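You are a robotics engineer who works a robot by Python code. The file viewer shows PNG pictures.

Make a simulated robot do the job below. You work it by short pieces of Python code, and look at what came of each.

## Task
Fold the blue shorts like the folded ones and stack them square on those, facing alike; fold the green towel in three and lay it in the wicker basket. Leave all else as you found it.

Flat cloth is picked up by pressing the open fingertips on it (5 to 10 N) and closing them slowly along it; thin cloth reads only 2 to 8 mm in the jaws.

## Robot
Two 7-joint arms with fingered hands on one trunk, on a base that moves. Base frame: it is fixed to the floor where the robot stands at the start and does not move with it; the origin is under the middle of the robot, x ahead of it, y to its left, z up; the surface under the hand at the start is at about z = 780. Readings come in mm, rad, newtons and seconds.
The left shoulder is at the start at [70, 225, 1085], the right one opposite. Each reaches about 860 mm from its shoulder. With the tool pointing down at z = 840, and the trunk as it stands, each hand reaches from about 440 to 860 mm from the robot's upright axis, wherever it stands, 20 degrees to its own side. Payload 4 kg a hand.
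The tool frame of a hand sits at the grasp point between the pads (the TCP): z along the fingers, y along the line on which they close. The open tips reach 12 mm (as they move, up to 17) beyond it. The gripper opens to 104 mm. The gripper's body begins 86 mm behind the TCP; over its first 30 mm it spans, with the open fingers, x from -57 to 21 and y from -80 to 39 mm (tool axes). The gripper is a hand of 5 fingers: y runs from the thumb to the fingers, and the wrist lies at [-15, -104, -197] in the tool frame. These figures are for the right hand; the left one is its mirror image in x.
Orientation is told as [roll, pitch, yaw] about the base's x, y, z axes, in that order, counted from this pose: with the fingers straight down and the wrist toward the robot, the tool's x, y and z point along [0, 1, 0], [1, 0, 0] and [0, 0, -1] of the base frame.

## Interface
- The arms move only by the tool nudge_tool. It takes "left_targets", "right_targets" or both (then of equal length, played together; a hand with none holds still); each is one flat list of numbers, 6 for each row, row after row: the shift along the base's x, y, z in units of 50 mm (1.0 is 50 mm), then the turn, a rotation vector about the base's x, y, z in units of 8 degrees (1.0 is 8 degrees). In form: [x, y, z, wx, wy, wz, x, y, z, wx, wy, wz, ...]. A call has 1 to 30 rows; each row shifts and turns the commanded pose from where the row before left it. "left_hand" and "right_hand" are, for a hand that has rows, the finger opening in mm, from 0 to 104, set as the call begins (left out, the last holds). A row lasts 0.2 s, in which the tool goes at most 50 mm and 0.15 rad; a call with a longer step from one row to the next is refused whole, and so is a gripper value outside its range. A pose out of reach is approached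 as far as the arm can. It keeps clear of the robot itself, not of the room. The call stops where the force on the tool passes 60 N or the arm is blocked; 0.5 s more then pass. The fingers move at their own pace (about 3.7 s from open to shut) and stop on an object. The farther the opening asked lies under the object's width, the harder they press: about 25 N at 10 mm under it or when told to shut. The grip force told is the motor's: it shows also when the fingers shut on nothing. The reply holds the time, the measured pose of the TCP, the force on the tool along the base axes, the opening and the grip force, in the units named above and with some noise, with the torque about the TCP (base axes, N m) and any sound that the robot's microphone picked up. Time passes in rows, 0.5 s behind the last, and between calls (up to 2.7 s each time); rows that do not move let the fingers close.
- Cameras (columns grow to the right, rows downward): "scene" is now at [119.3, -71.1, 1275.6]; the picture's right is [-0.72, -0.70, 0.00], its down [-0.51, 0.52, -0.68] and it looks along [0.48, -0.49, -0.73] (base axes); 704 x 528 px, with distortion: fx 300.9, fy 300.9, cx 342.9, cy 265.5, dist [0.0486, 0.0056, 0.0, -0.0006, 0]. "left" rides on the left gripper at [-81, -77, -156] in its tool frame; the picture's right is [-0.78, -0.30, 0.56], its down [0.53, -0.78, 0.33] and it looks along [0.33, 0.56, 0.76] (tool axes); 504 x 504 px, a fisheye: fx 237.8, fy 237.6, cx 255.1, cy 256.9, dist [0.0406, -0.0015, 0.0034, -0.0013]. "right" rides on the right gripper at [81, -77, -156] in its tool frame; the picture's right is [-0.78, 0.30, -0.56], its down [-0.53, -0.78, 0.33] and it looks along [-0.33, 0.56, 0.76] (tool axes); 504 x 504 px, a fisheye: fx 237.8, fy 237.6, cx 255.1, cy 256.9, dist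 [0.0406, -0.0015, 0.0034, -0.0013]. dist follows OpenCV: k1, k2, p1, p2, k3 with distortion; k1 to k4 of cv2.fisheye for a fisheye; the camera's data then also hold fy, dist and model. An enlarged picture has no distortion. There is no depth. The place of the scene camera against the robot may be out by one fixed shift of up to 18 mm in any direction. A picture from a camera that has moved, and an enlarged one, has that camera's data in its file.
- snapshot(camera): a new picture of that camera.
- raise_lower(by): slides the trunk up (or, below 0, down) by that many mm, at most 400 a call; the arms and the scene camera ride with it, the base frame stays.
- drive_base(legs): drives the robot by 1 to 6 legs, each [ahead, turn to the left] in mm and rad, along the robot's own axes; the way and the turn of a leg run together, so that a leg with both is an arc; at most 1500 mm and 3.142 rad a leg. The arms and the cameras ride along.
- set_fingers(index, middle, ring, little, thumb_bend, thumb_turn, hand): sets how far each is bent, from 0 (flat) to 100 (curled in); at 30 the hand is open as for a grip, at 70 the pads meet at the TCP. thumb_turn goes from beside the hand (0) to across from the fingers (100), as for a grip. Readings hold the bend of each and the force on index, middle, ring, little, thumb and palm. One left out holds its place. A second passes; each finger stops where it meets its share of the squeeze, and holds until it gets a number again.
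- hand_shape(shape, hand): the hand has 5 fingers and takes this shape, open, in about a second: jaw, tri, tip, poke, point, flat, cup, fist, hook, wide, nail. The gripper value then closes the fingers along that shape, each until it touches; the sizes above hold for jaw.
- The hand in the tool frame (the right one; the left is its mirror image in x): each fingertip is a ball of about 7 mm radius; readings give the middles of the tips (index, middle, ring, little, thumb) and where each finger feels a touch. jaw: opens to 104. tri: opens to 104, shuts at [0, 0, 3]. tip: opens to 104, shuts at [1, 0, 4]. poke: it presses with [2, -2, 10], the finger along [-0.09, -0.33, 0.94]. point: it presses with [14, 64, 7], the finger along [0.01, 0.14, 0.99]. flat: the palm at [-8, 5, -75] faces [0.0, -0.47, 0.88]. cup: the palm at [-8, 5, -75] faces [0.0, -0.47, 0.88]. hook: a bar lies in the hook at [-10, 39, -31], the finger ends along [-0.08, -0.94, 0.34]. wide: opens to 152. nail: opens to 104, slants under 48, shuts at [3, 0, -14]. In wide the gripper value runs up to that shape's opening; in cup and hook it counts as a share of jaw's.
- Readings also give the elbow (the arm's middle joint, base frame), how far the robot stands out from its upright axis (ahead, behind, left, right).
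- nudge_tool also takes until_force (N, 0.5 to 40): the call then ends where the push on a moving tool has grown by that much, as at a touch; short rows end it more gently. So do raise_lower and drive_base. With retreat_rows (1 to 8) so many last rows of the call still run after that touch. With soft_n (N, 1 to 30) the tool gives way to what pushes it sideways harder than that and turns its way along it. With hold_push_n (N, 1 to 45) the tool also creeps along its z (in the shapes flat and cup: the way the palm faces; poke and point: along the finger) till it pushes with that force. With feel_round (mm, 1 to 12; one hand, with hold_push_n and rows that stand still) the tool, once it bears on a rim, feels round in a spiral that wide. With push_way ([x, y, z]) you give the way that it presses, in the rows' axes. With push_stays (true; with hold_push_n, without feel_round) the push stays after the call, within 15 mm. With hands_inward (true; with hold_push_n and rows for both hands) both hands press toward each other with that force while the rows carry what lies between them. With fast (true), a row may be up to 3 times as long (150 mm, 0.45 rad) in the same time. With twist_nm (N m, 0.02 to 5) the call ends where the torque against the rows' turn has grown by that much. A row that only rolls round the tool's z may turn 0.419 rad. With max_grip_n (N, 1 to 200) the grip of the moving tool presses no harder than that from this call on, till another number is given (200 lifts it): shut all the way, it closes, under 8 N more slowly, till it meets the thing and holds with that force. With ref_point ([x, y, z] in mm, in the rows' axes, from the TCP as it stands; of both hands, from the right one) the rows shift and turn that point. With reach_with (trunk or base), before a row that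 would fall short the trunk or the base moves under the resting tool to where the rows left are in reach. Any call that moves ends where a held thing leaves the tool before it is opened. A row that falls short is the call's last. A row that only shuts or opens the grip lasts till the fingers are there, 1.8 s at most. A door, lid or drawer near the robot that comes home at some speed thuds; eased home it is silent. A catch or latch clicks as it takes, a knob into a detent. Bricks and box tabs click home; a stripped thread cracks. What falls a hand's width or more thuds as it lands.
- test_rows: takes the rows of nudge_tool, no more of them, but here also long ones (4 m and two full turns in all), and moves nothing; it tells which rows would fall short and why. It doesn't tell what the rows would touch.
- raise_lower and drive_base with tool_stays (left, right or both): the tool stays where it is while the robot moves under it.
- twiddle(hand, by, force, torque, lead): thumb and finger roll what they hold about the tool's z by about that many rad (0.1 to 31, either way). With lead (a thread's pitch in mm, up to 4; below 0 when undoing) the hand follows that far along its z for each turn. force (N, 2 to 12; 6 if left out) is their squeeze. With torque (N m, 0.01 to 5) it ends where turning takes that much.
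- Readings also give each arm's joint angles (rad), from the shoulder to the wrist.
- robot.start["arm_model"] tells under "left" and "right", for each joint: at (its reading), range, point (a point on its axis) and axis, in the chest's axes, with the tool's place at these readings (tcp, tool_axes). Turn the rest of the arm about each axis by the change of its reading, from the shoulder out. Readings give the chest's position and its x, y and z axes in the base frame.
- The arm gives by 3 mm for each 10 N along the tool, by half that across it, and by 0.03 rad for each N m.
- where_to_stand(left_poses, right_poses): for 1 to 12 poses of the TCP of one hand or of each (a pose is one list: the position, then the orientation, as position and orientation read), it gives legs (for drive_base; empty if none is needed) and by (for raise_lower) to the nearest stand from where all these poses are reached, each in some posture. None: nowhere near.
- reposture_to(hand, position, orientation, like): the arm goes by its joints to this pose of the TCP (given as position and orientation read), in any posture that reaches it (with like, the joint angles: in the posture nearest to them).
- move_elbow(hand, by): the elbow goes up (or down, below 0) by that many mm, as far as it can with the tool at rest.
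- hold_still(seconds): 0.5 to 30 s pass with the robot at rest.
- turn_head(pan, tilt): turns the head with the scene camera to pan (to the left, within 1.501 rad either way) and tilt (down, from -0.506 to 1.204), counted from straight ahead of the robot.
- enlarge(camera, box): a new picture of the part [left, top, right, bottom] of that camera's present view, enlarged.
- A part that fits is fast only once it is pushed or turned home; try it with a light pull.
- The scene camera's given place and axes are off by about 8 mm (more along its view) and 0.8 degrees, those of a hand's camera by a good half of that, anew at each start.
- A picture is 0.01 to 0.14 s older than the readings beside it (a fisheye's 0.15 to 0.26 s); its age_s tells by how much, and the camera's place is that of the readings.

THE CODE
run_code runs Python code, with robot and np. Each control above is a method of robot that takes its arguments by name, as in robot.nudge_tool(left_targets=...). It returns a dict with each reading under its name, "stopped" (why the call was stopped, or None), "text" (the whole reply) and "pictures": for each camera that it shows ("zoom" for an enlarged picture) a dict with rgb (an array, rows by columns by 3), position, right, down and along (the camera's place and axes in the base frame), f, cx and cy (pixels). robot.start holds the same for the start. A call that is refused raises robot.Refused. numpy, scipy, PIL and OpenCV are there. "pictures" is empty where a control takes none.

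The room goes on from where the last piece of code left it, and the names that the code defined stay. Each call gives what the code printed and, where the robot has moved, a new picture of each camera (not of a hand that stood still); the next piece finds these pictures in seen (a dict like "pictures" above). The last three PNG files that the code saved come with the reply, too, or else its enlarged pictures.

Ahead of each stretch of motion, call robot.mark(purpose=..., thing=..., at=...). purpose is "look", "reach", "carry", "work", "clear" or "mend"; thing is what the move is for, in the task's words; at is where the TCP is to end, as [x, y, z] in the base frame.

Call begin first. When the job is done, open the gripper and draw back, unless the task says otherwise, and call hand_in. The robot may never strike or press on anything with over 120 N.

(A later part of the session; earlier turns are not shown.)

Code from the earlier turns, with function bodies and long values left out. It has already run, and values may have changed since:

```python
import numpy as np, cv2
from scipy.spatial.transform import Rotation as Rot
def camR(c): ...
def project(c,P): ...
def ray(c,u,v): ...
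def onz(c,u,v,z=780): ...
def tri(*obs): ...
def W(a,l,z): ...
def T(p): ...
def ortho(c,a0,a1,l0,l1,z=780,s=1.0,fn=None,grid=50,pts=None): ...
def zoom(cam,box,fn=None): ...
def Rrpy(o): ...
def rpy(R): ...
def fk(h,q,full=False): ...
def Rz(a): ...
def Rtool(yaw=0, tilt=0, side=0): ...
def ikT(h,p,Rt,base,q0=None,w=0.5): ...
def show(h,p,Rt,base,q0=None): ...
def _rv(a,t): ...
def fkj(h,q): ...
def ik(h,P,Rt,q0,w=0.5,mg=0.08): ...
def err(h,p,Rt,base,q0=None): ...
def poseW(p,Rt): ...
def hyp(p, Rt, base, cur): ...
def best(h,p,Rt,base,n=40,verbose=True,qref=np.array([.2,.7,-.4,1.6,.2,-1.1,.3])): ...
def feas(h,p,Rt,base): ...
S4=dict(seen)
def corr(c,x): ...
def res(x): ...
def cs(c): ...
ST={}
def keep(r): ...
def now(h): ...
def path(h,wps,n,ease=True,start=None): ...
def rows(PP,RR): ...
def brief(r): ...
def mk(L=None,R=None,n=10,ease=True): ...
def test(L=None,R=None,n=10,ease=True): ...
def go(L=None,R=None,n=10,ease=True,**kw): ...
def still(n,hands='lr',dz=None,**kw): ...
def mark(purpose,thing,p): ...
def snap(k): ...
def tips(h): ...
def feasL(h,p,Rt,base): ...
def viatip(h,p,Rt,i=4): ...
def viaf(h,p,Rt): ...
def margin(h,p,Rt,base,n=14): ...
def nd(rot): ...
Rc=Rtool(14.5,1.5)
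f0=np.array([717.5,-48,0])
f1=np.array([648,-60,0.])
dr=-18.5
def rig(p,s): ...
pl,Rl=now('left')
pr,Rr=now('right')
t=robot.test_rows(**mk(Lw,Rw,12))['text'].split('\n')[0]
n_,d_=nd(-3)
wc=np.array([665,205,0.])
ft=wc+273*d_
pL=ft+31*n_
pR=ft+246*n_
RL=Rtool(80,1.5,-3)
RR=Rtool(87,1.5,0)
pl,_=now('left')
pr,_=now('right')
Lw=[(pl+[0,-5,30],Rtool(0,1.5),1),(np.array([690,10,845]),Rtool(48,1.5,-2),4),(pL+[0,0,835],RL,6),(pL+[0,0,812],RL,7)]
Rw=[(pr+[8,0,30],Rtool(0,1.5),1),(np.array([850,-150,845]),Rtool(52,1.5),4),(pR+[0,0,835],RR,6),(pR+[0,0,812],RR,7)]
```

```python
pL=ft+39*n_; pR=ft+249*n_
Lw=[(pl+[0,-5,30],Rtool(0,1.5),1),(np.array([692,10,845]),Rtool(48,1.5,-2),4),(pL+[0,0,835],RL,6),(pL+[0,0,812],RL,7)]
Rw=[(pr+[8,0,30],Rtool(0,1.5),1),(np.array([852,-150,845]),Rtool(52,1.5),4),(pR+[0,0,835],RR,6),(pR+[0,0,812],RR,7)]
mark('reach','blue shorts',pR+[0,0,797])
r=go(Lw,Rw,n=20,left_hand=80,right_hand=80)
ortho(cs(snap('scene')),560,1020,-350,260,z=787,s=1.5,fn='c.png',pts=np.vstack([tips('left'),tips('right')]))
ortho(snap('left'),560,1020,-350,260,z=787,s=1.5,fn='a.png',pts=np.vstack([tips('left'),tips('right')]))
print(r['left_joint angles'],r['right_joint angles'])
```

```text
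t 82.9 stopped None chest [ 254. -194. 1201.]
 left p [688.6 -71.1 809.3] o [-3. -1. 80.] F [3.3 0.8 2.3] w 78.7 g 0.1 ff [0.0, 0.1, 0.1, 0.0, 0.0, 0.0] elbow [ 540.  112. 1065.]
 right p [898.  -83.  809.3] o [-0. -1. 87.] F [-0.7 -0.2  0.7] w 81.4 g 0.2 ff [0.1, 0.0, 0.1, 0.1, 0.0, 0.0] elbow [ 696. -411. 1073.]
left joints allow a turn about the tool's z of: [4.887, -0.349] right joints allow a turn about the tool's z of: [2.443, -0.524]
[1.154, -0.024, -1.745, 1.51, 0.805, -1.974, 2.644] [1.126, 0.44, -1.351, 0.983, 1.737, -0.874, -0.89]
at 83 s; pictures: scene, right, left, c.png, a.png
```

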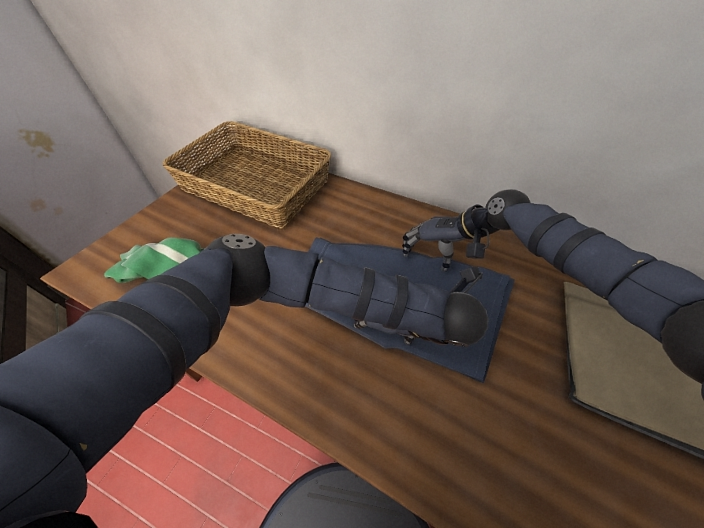

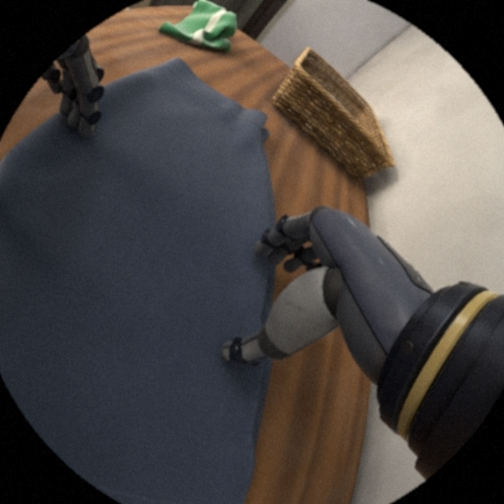

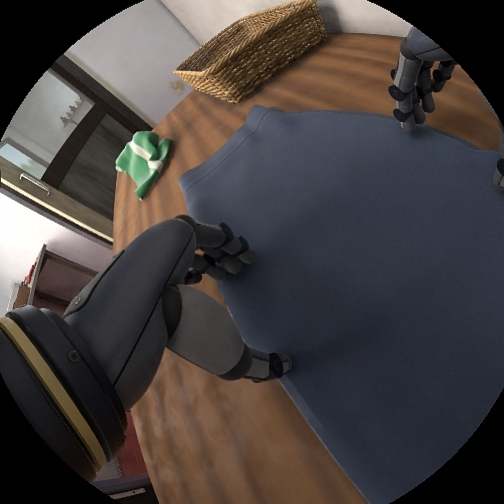

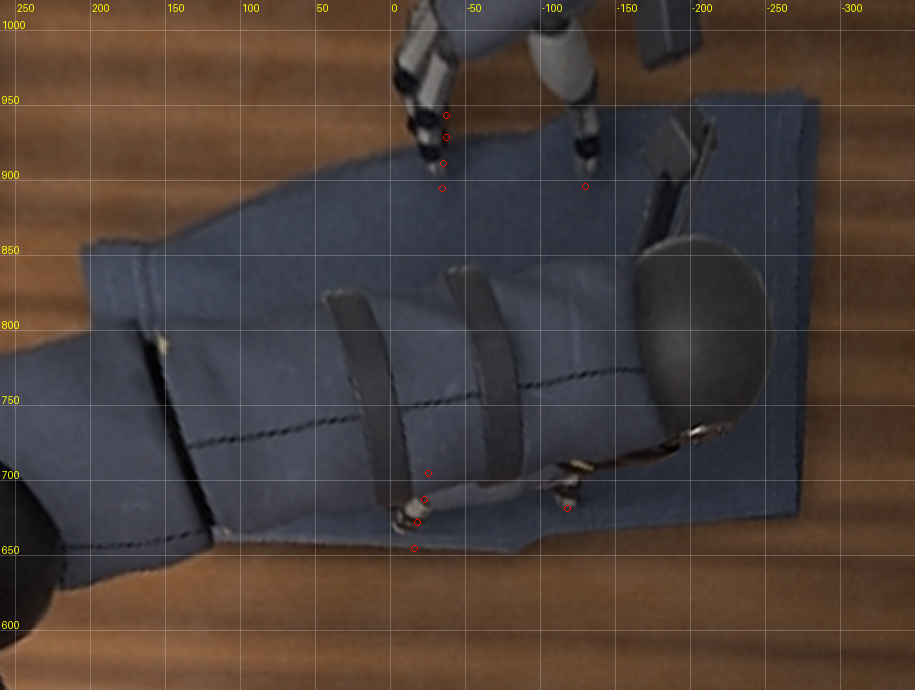

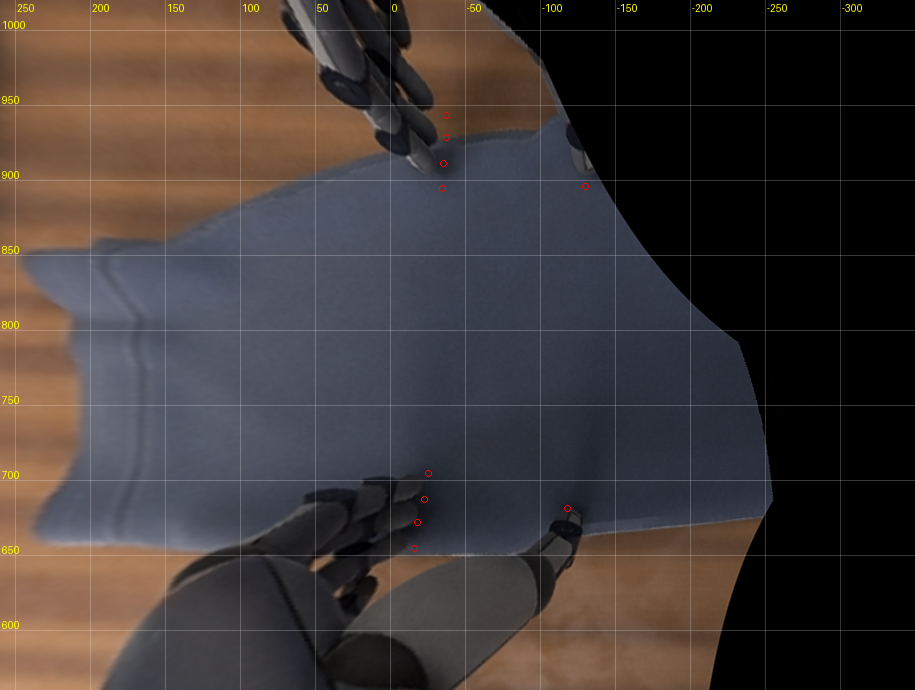

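```python
r=still(7,dz=[-4,-3,-2],hold_push_n=8)
if r['stopped'] is None and abs(r['left_position'][2]-796)<2.5 and abs(r['right_position'][2]-796)<2.5:
    r=still(17,hold_push_n=8,left_hand=0,right_hand=0)
    print(r['left_fingertips'],r['right_fingertips'])
zl=zoom('left',[170,200,370,400],'a.png'); zr=zoom('right',[150,200,350,400],'b.png')
ortho(cs(snap('scene')),560,1020,-350,260,z=787,s=1.5,fn='c.png')
```

```text
t 84.8 stopped None chest [ 253. -194. 1201.]
 left p [688.3 -70.9 796.2] o [-3. -2. 80.] F [2.2 1.7 2.6] w 78.9 g 0.0 ff [0.1, 0.0, 0.0, 0.0, 0.0, 0.0] elbow [ 538.  109. 1058.]
 right p [898.2 -81.6 794.6] o [-0. -1. 87.] F [-1.5 -1.6  7.2] w 76.8 g 0.1 ff [0.0, 0.0, 0.0, 0.0, 0.0, 0.1] elbow [ 693. -403. 1066.]
left joints allow a turn about the tool's z of: [4.887, -0.524] right joints allow a turn about the tool's z of: [0.349, -0.524]
t 92.0 stopped None chest [ 252. -195. 1201.]
 left p [689.6 -72.7 796.5] o [-3. -1. 80.] F [ 1.5 -1.6  8.5] w 0.0 g 25.3 ff [0.1, 0.1, 0.1, 0.0, 0.0, 0.0] elbow [ 537.  108. 1057.]
 right p [897.3 -81.9 794.7] o [-0. -1. 87.] F [-2.7 -1.6  8.1] w 0.2 g 24.8 ff [0.1, 0.0, 0.1, 0.1, 0.1, 0.1] elbow [ 693. -402. 1065.]
left joints allow a turn about the tool's z of: [4.887, -0.524] right joints allow a turn about the tool's z of: [0.349, -0.349]
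[[-7.1, 0.0, 2.3], [13.0, 0.0, 3.8], [27.9, -1.3, -0.1], [42.8, 2.3, -11.9], [-1.1, -16.8, 2.9]] [[5.9, -4.0, 2.1], [-12.0, -4.1, 1.9], [-28.4, 0.1, 0.6], [-43.1, 2.2, -12.5], [0.2, -22.6, 2.5]]
at 92 s; pictures: scene, right, left, a.png, b.png, c.png
```

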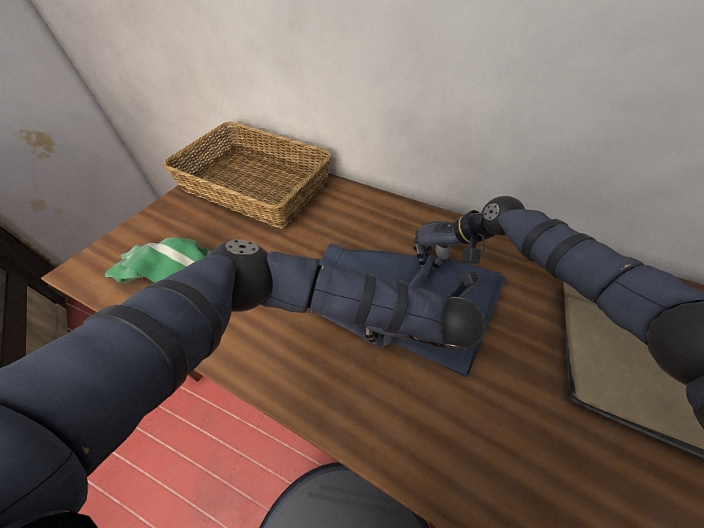

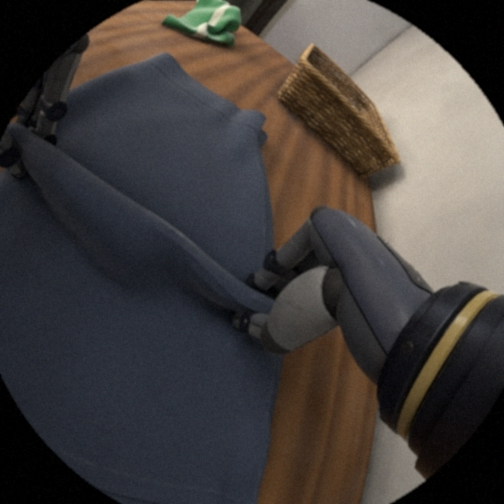

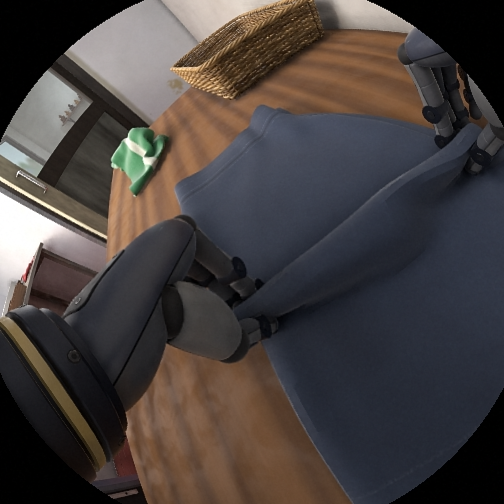

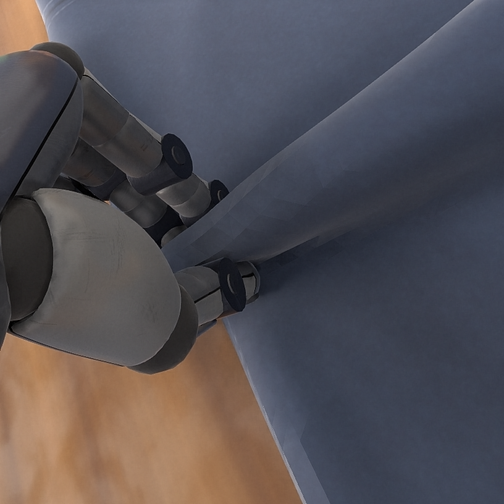

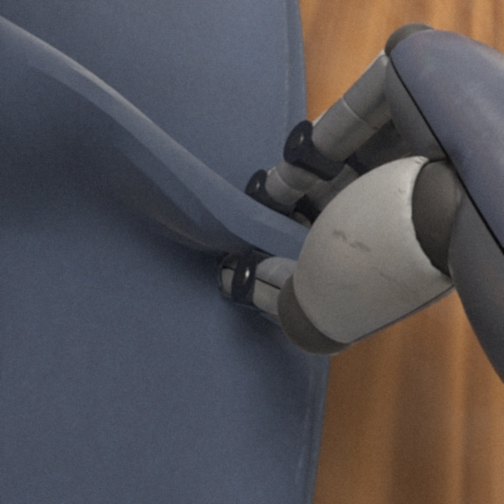

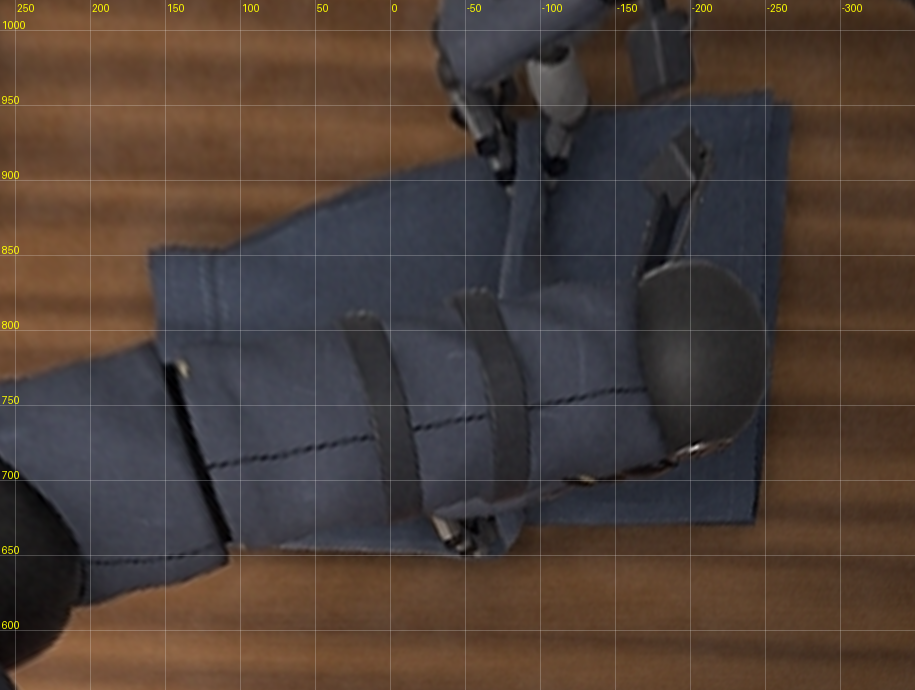

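```python
pl,Rl=now('left'); pr,Rr=now('right')
cl=pl+Rl@np.array([0,-8,3.]); cr=pr+Rr@np.array([0,-13,3.]); cl[2]=cr[2]=792.5
c0=(cl+cr)/2; psi0=np.degrees(np.arctan2(*(cr-cl)[[1,0]]))+90
def PF(psi,tilt): return Rz(np.radians(psi))@Rot.from_euler('y',-np.radians(tilt)).as_matrix()
REL={'left':(PF(psi0,0).T@(pl-c0),PF(psi0,0).T@Rl),'right':(PF(psi0,0).T@(pr-c0),PF(psi0,0).T@Rr)}
def pair(h,c,psi,tilt):
    M=PF(psi,tilt); return np.array(c,float)+M@REL[h][0],M@REL[h][1]
print(c0,psi0,REL)
c=cs(S4['scene'])
for uv in [(623,125),(637,127),(610,140)]:
    d=ray(c,*uv); o=T(c['position']); dT=T(d); print('wall top',o+dT*(1130-o[0])/dT[0])
def chk(c,psi,tilt,b):
    o=[]
    for h in ('left','right'):
        p,R=pair(h,c,psi,tilt); q=best(h,p,R,b,n=14,verbose=False)
        if q is None: o.append('--')
        else:
            _,_,_,el=ikT(h,p,R,b,q); o.append('q4 %.2f q6 %.2f q2 %.2f el %s'%(q[3],q[5],q[1],el.round()))
    print(np.round(c),psi,tilt,b[2],o)
for hd in (-18,-25,-32):
    b=(253,-194,hd,1200)
    chk((1020,-522,1060),5.5,30,b); chk((940,-530,960),5.5,30,b); chk((769,-546,826),5.5,35,b)
```

```text
[792.51 -87.65 792.5 ] 86.08142155184123 {'left': (array([  7.9 , 103.67,   4.  ]), array([[ 0.11,  0.99,  0.02],
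       [ 0.99, -0.11, -0.06],
       [-0.06,  0.02, -1.  ]])), 'right': (array([  12.92, -104.17,    2.2 ]), array([[-0.02,  1.  ,  0.02],
       [ 1.  ,  0.02, -0.  ],
       [-0.  ,  0.02, -1.  ]]))}
wall top [1130.   -776.78  948.49]
wall top [1130.   -811.24  944.16]
wall top [1130.   -773.48  907.73]
[1020 -522 1060] 5.5 30 -18 ['q4 0.94 q6 -1.23 q2 -0.12 el [ 664. -148. 1091.]', '--']
[ 940 -530  960] 5.5 30 -18 ['q4 1.20 q6 -1.38 q2 -0.04 el [ 645. -117. 1026.]', 'q4 0.98 q6 -0.67 q2 0.33 el [ 471. -604. 1028.]']
[ 769 -546  826] 5.5 35 -18 ['q4 1.33 q6 -1.49 q2 -0.14 el [ 527. -114.  922.]', 'q4 1.47 q6 -0.04 q2 0.90 el [ 293. -705. 1022.]']
[1020 -522 1060] 5.5 30 -25 ['q4 1.14 q6 -1.34 q2 0.06 el [ 689. -142. 1069.]', '--']
[ 940 -530  960] 5.5 30 -25 ['q4 1.36 q6 -1.38 q2 -0.00 el [ 629. -136.  980.]', 'q4 0.75 q6 -0.62 q2 0.14 el [ 472. -586. 1054.]']
[ 769 -546  826] 5.5 35 -25 ['q4 1.44 q6 -1.54 q2 -0.04 el [ 541. -114.  911.]', 'q4 1.36 q6 -0.51 q2 0.40 el [ 292. -596.  925.]']
[1020 -522 1060] 5.5 30 -32 ['q4 1.31 q6 -1.43 q2 0.23 el [ 711. -139. 1053.]', '--']
[ 940 -530  960] 5.5 30 -32 ['q4 1.50 q6 -1.45 q2 0.14 el [ 647. -134.  968.]', 'q4 0.35 q6 -0.58 q2 -0.11 el [ 481. -553. 1105.]']
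[ 769 -546  826] 5.5 35 -32 ['q4 1.55 q6 -1.61 q2 0.08 el [ 563. -113.  906.]', 'q4 1.23 q6 -0.46 q2 0.34 el [ 290. -601.  940.]']
at 92 s; pictures: none, as the robot has not moved
```

```python
for b in ((253,-194,-14,1200),(253,-194,-18,1200),(272,-200,-17,1200)):
    chk((1020,-522,1055),5.5,45,b); chk((940,-530,960),5.5,40,b); chk((769,-546,826),5.5,35,b)
def pw(wps):
    return [[(*pair(h,c,ps,t),u) for c,ps,t,u in wps] for h in ('left','right')]
wps=[((792,-88,880),psi0,3,1),((800,-110,980),78,14,2.1),((820,-150,1060),58,28,3.3),((840,-170,1085),41,40,4.3)]
Lw,Rw=pw(wps); test(Lw,Rw,22)
```

```text
[1020 -522 1055] 5.5 45 -14 ['q4 0.91 q6 -1.14 q2 -0.15 el [ 653. -129. 1085.]', 'q4 0.76 q6 -0.52 q2 0.24 el [ 533. -572. 1068.]']
[ 940 -530  960] 5.5 40 -14 ['q4 1.12 q6 -1.28 q2 -0.14 el [ 619. -118. 1015.]', 'q4 1.13 q6 -0.50 q2 0.43 el [ 452. -611.  995.]']
[ 769 -546  826] 5.5 35 -14 ['q4 1.26 q6 -1.42 q2 -0.22 el [ 507. -118.  924.]', 'q4 1.52 q6 -0.06 q2 0.94 el [ 291. -701. 1014.]']
[1020 -522 1055] 5.5 45 -18 ['q4 1.03 q6 -1.16 q2 -0.08 el [ 656. -133. 1057.]', 'q4 0.59 q6 -0.49 q2 0.14 el [ 532. -565. 1092.]']
[ 940 -530  960] 5.5 40 -18 ['q4 1.21 q6 -1.29 q2 -0.09 el [ 617. -122.  993.]', 'q4 1.03 q6 -0.47 q2 0.36 el [ 450. -609. 1008.]']
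[ 769 -546  826] 5.5 35 -18 ['q4 1.33 q6 -1.49 q2 -0.14 el [ 527. -114.  922.]', 'q4 1.47 q6 -0.04 q2 0.90 el [ 293. -705. 1022.]']
[1020 -522 1055] 5.5 45 -17 ['q4 1.12 q6 -1.25 q2 -0.04 el [ 679. -122. 1058.]', 'q4 0.84 q6 -0.49 q2 0.25 el [ 530. -591. 1061.]']
[ 940 -530  960] 5.5 40 -17 ['q4 1.28 q6 -1.36 q2 -0.06 el [ 636. -116.  992.]', 'q4 1.18 q6 -0.48 q2 0.43 el [ 450. -624.  994.]']
[ 769 -546  826] 5.5 35 -17 ['q4 1.37 q6 -1.48 q2 -0.16 el [ 524. -116.  912.]', 'q4 1.56 q6 -0.09 q2 0.90 el [ 289. -703. 1006.]']
every row is in reach
left fingertips at the last pose, as now bent (base frame): [[437.0, -653.0, 1087.0], [442.0, -634.0, 1087.0], [443.0, -619.0, 1089.0], [442.0, -603.0, 1101.0], [426.0, -644.0, 1076.0]]
right fingertips at the last pose, as now bent (base frame): [[409.0, -848.0, 1086.0], [407.0, -866.0, 1086.0], [407.0, -882.0, 1090.0], [398.0, -896.0, 1101.0], [394.0, -852.0, 1074.0]]
at 92 s; pictures: scene
```

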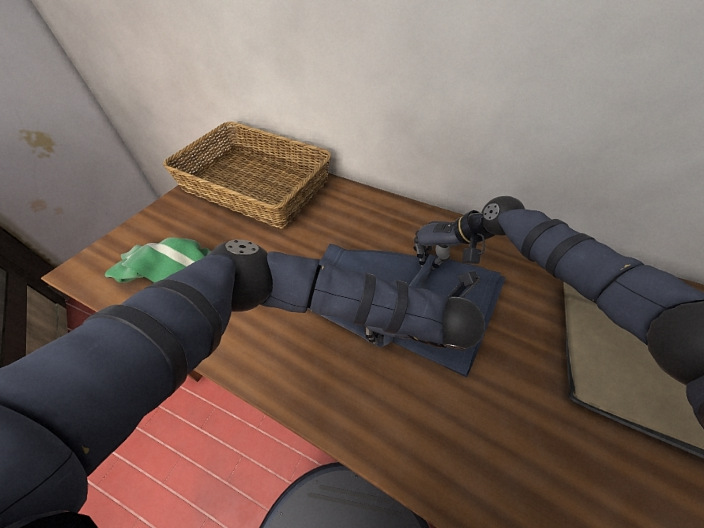

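```python
mark('carry','blue shorts',pair('right',(769,-546,826),5.5,35)[0])
Lw,Rw=pw([((792,-88,890),psi0,4,1)]); r=go(Lw,Rw,n=7)
zl=zoom('left',[150,100,500,450],'a.png')
```

```text
t 94.0 stopped None chest [ 254. -194. 1200.]
 left p [689.4 -71.9 890.6] o [-3. -5. 80.] F [ 3.5  1.1 -1.2] w 0.0 g 24.4 ff [0.0, 0.1, 0.1, 0.1, 0.0, 0.0] elbow [ 569.  104. 1153.]
 right p [897.5 -82.9 888.2] o [-0. -5. 87.] F [-2.6 -0.6 -1.9] w 0.0 g 25.1 ff [0.0, 0.0, 0.0, 0.1, 0.1, 0.0] elbow [ 702. -439. 1099.]
left joints allow a turn about the tool's z of: [2.443, -0.175] right joints allow a turn about the tool's z of: [2.618, -0.873]
at 94 s; pictures: scene, right, left, a.png
```

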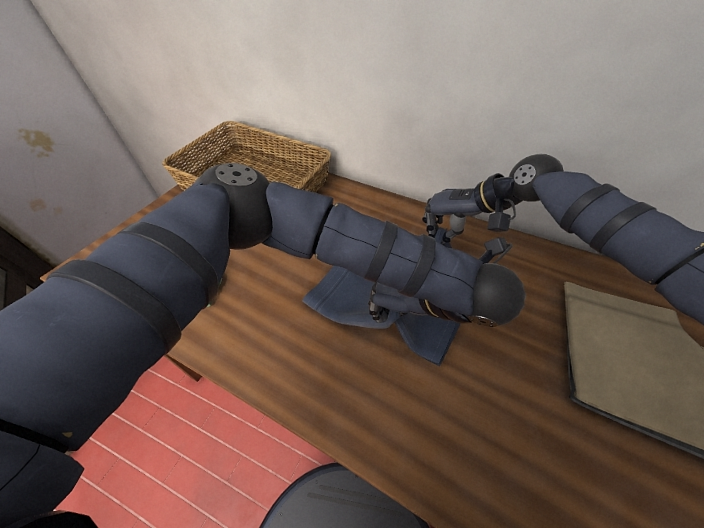

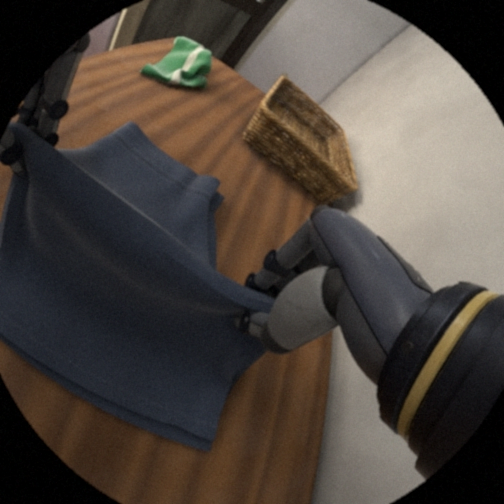

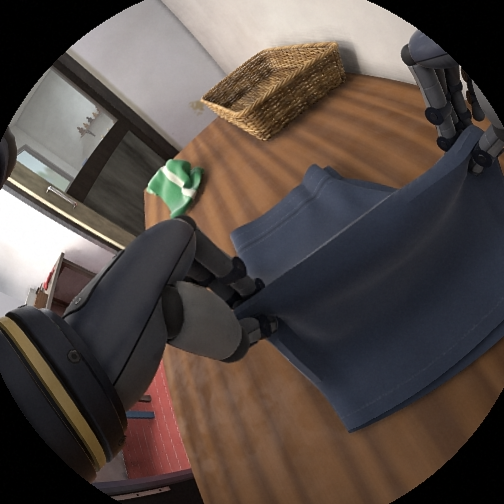

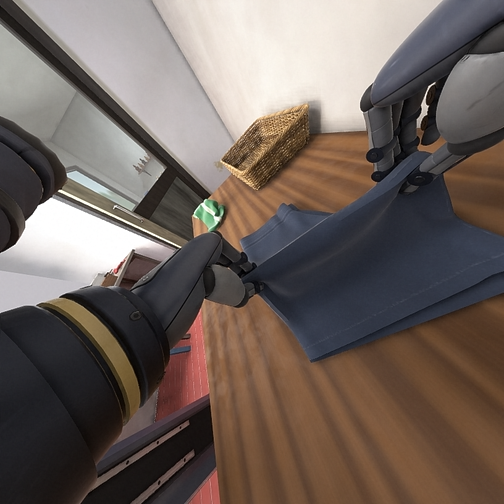

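```python
Lw,Rw=pw([((800,-105,980),80,13,1),((822,-140,1058),60,28,2.2),((860,-150,1090),41,40,3.3)])
t=robot.test_rows(**mk(Lw,Rw,17))['text'].split('\n')[0]; print(t)
if t.startswith('every'):
    r=go(Lw,Rw,n=17)
    if r['stopped'] is None:
        r=keep(robot.drive_base(legs=[[0,float(np.radians(-35))]])); brief(r)
print(r['left_joint angles'],r['right_joint angles'])
```

```text
every row is in reach
t 98.7 stopped None chest [ 254. -194. 1202.]
 left p [ 794.1  -69.6 1097.9] o [  2. -41.  32.] F [2.9 2.  1.2] w 0.0 g 24.8 ff [0.1, 0.0, 0.0, 0.0, 0.0, 0.0] elbow [ 558.  106. 1295.]
 right p [ 935.  -222.  1100.1] o [ -1. -41.  42.] F [-0.6  0.9  0.4] w 0.0 g 25.0 ff [0.0, 0.0, 0.1, 0.1, 0.0, 0.1] elbow [ 611. -623. 1135.]
left joints allow a turn about the tool's z of: [1.745, -0.873] right joints allow a turn about the tool's z of: [2.618, -0.175]
t 101.4 stopped None chest [ 254. -194. 1202.]
 left p [ 769.4 -399.5 1097.9] o [  2. -41.  -2.] F [ 1.9  0.8 -0.7] w 0.0 g 25.2 ff [0.2, 0.1, 0.1, 0.0, 0.0, 0.1] elbow [ 675. -120. 1295.]
 right p [ 797.2 -604.8 1100.4] o [ -1. -41.   8.] F [ 1.   2.7 -1.4] w 0.0 g 24.6 ff [0.1, 0.0, 0.0, 0.0, 0.0, 0.0] elbow [ 302. -750. 1135.]

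[1.878, -0.059, -1.904, 1.812, 0.627, -1.906, 2.059] [1.018, 1.164, -0.967, 1.941, 0.686, -0.469, 0.709]
at 102 s; pictures: scene, right, left
```

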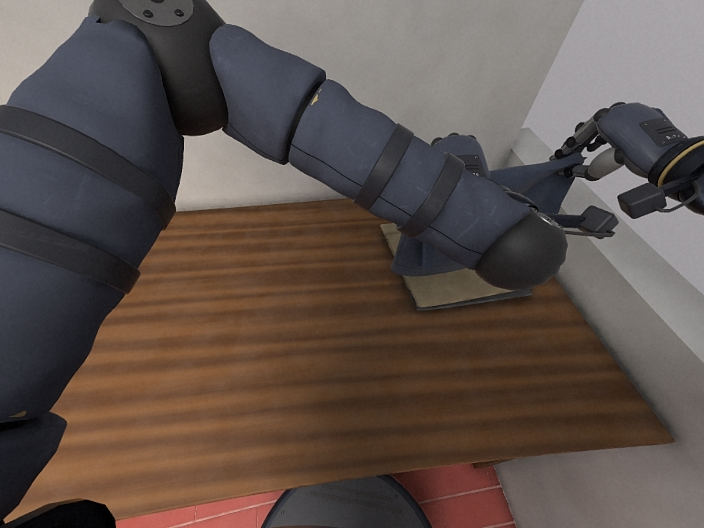

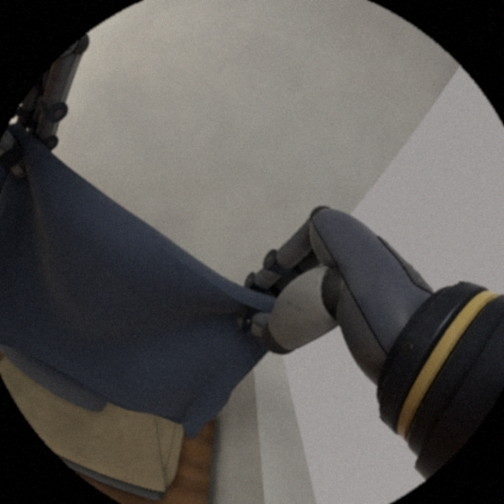

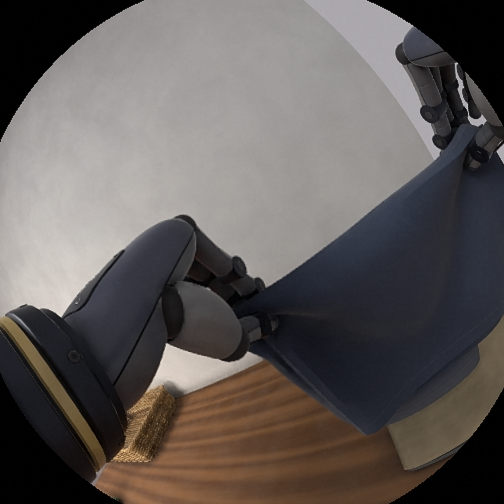

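```python
def pairnow():
    (pl,Rl),(pr,Rr)=now('left'),now('right'); M=Rr@REL['right'][1].T
    c=(pl-M@REL['left'][0]+pr-M@REL['right'][0])/2; e=Rot.from_matrix(M).as_euler('xyz',degrees=True); return c,e[2],-e[1]
print(pairnow())
Lw,Rw=pw([((1012,-523,1078),5.5,44,1)])
t=robot.test_rows(**mk(Lw,Rw,12))['text'].split('\n')[0]; print(t)
if t.startswith('every'):
    r=go(Lw,Rw,n=12)
zl=zoom('left',[250,230,504,484],'a.png'); zr=zoom('right',[10,250,264,504],'b.png')
```

```text
(array([ 777.37, -502.55, 1090.07]), np.float64(6.309736497439617), np.float64(40.115343388550286))
every row is in reach
t 107.8 stopped None chest [ 253. -194. 1202.]
 left p [1003.9 -419.9 1085.6] o [  3. -45.  -3.] F [ 1.6 -0.8 -1. ] w 0.0 g 24.9 ff [0.0, 0.1, 0.0, 0.1, 0.1, 0.1] elbow [ 689. -117. 1223.]
 right p [1029.1 -626.3 1088.3] o [ -1. -45.   6.] F [-1.2  2.2  0.2] w 0.0 g 25.2 ff [0.0, 0.1, 0.0, 0.1, 0.1, 0.0] elbow [ 509. -639. 1145.]
left joints allow a turn about the tool's z of: [1.222, -0.698] right joints allow a turn about the tool's z of: [0.0, 0.0]
at 110 s; pictures: scene, right, left, a.png, b.png
```

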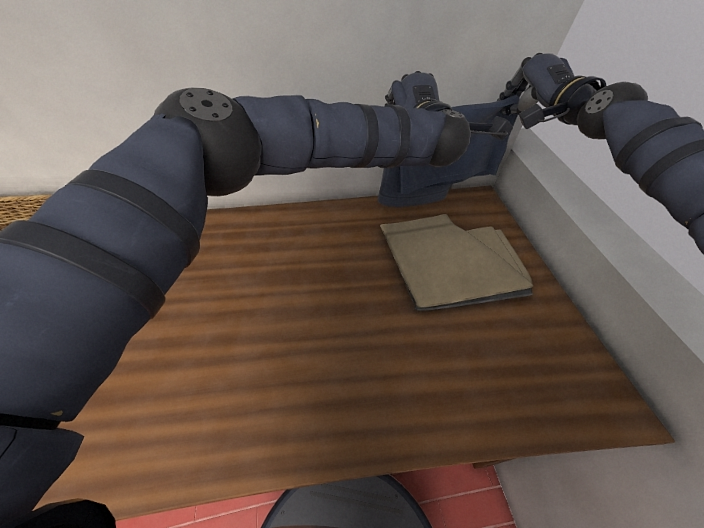

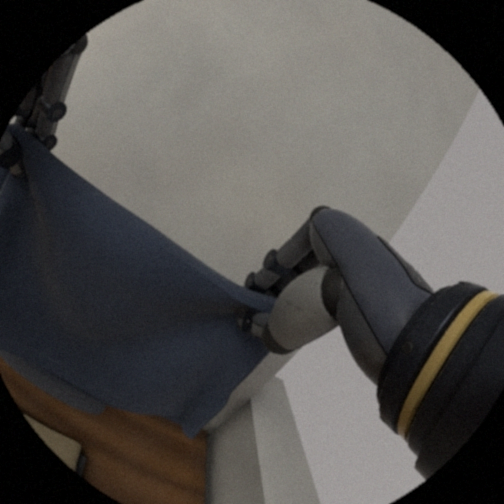

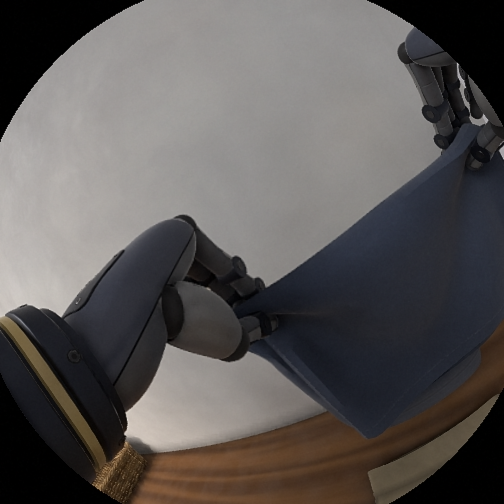

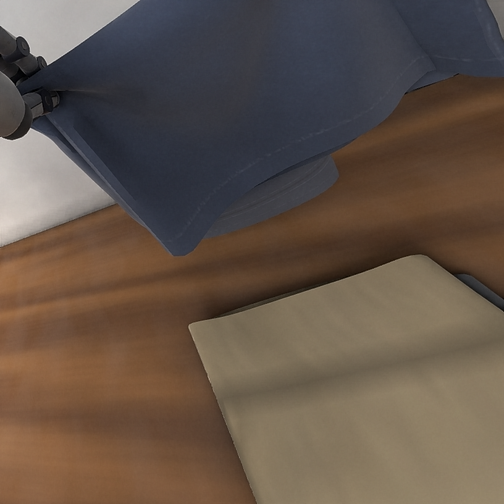

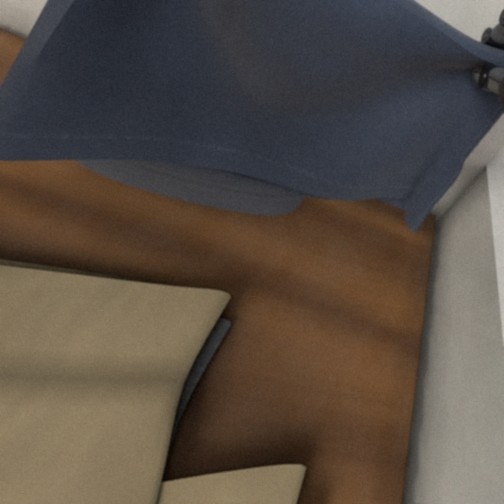

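```python
zs=zoom('scene',[360,110,560,260],'a.png')
ZP=zoom('scene',[365,200,545,335])
ortho(cs(ZP),650,1100,-780,-330,z=806,s=2,fn='b.png')
print('pile waist outer',*[(T(p).round(),e) for p,e in [tri((zl,425,255),(zr,229,294))]])
print('waistband outer end',*[(T(p).round(),e) for p,e in [tri((zl,338,175),(zr,300,203))]])
```

```text
pile waist outer (array([ 986., -569.,  825.]), [5.4, 5.4])
waistband outer end (array([1049., -576.,  829.]), [8.4, 8.4])
at 110 s; pictures: a.png, b.png
```

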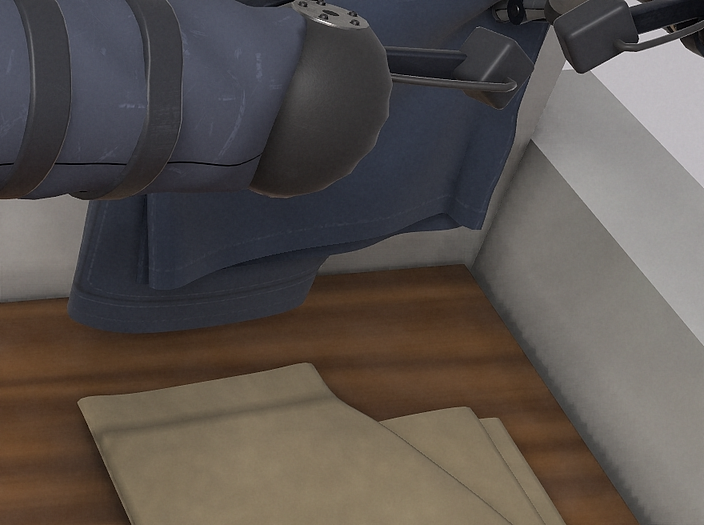

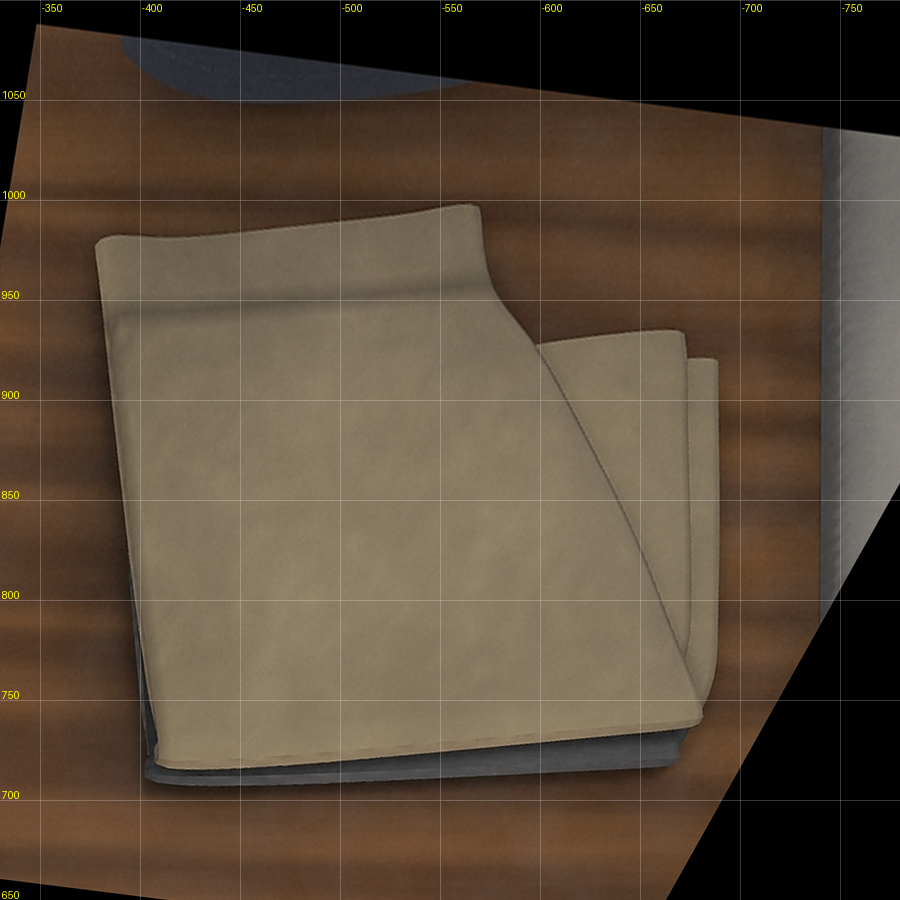

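```python
def onA(c,u,v,A):
    d=T(ray(c,u,v)); o=T(c['position']); return o+d*(A-o[0])/d[0]
for A in (1010,1030): print(A,[onA(cs(zs),*uv,A).round() for uv in [(69,312),(140,332),(305,303),(155,290),(482,229)]])
def cL(A): return -546+(A-769)*np.tan(np.radians(5.5))
def wp(A,z,t,u): return ((A,cL(A),z),5.5,t,u)
Lw,Rw=pw([wp(1001,1045,44,1),wp(970,1024,44,2.1),wp(945,990,43,3.2)])
t=robot.test_rows(**mk(Lw,Rw,11))['text'].split('\n')[0]; print(t)
if t.startswith('every'):
    r=go(Lw,Rw,n=11)
zs=zoom('scene',[360,150,560,300],'a.png'); zl=zoom('left',[250,230,504,484],'b.png')
```

```text
1010 [array([1010., -372.,  867.]), array([1010., -429.,  842.]), array([1010., -555.,  856.]), array([1010., -435.,  881.]), array([1010., -674.,  911.])]
1030 [array([1030., -378.,  850.]), array([1030., -437.,  824.]), array([1030., -567.,  839.]), array([1030., -443.,  864.]), array([1030., -689.,  896.])]
every row is in reach
t 113.4 stopped None chest [ 254. -194. 1203.]
 left p [ 938.8 -425.7  998.8] o [  3. -44.  -4.] F [ 1.1 -1.   1.7] w 0.0 g 25.3 ff [0.0, 0.1, 0.0, 0.0, 0.0, 0.0] elbow [ 689. -112. 1160.]
 right p [ 962.6 -632.3 1000.7] o [ -1. -45.   7.] F [-0.3  2.5  1.6] w 0.0 g 25.4 ff [0.0, 0.0, 0.1, 0.0, 0.2, 0.1] elbow [ 454. -691. 1152.]
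left joints allow a turn about the tool's z of: [1.571, -0.698] right joints allow a turn about the tool's z of: [0.0, 0.0]
at 114 s; pictures: scene, right, left, a.png, b.png
```

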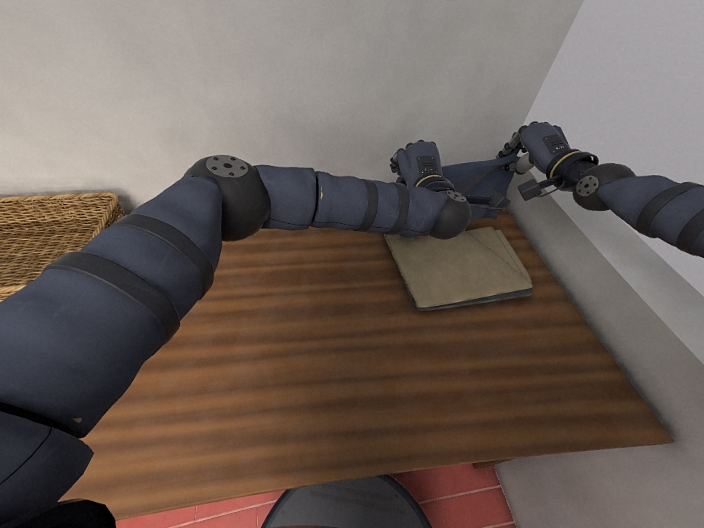

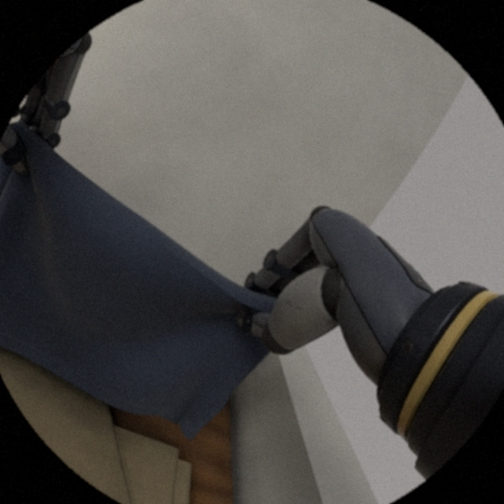

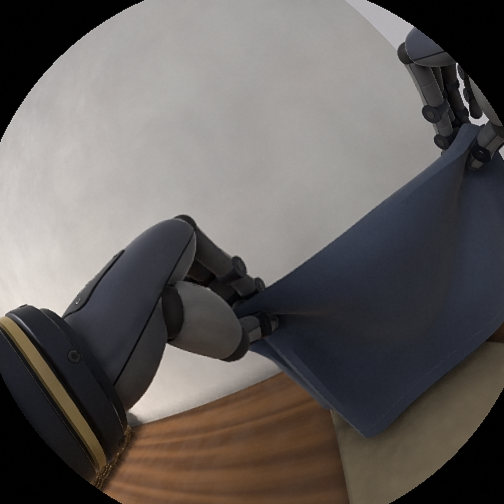

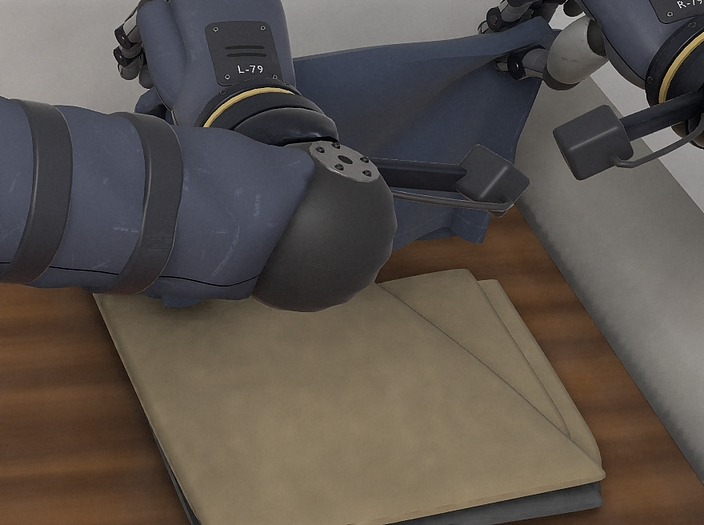

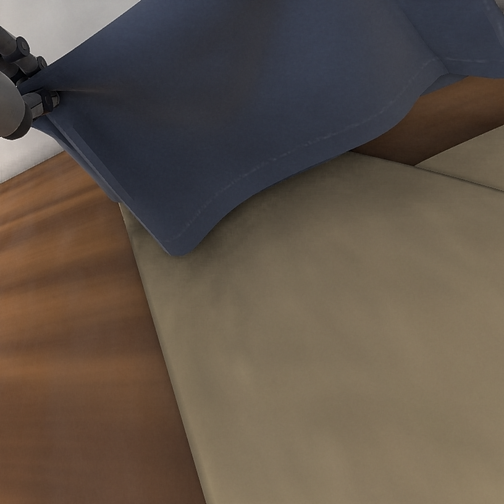

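```python
p,e=tri((zl,180,255),(cs(zs),185,307)); print('inner hem corner',T(p),e)
zr=zoom('right',[10,250,264,504],'a.png')
sr=snap('right')
p,e=tri((sr,191,437),(cs(zs),482,243)); print('outer hem corner',T(p),e)
print(pairnow(),ST['r']['right_joint angles'],ST['r']['left_joint angles'])
```

```text
inner hem corner [ 897.92 -437.44  829.63] [2.4, 2.4]
outer hem corner [ 948.55 -681.45  820.93] [3.1, 3.1]
(array([ 945.25, -529.38,  990.36]), np.float64(6.012426567490187), np.float64(43.213085354550635)) [1.386, 0.705, -1.686, 1.114, 1.827, 0.133, -0.293] [1.456, -0.024, -1.855, 1.192, 0.115, -1.449, 1.824]
at 114 s; pictures: a.png
```

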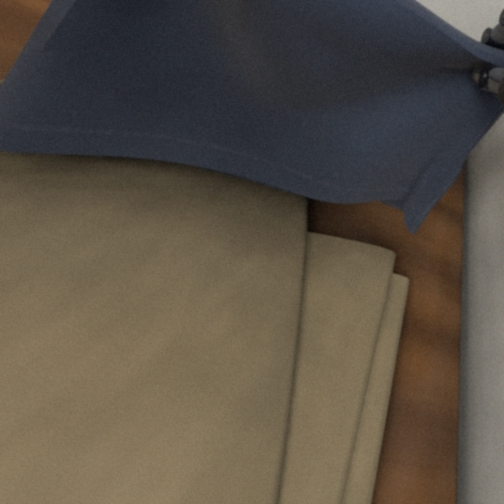

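```python
Lw,Rw=pw([wp(968,970,45,1),wp(930,966,44,2),wp(895,958,43,3),wp(865,925,41,4.1)])
t=robot.test_rows(**mk(Lw,Rw,14,False))['text'].split('\n')[0]; print(t)
if t.startswith('every'):
    r=go(Lw,Rw,n=14,ease=False)
zs=zoom('scene',[360,170,560,320],'a.png'); zl=zoom('left',[200,200,504,504],'b.png'); zr=zoom('right',[0,220,284,504],'c.png')
```

```text
every row is in reach
t 117.2 stopped None chest [ 254. -194. 1202.]
 left p [ 857.3 -432.9  933.6] o [  2. -42.  -3.] F [ 3.1 -0.2  0. ] w 0.0 g 25.2 ff [0.1, 0.0, 0.0, 0.1, 0.0, 0.1] elbow [ 663. -110. 1068.]
 right p [ 883.2 -640.   935.3] o [ -1. -43.   7.] F [ 0.9  1.8 -0.2] w 0.0 g 25.1 ff [0.0, 0.0, 0.1, 0.0, 0.1, 0.0] elbow [ 365. -686. 1023.]
left joints allow a turn about the tool's z of: [1.745, -0.698] right joints allow a turn about the tool's z of: [1.222, 0.0]
at 117 s; pictures: scene, right, left, a.png, b.png, c.png
```

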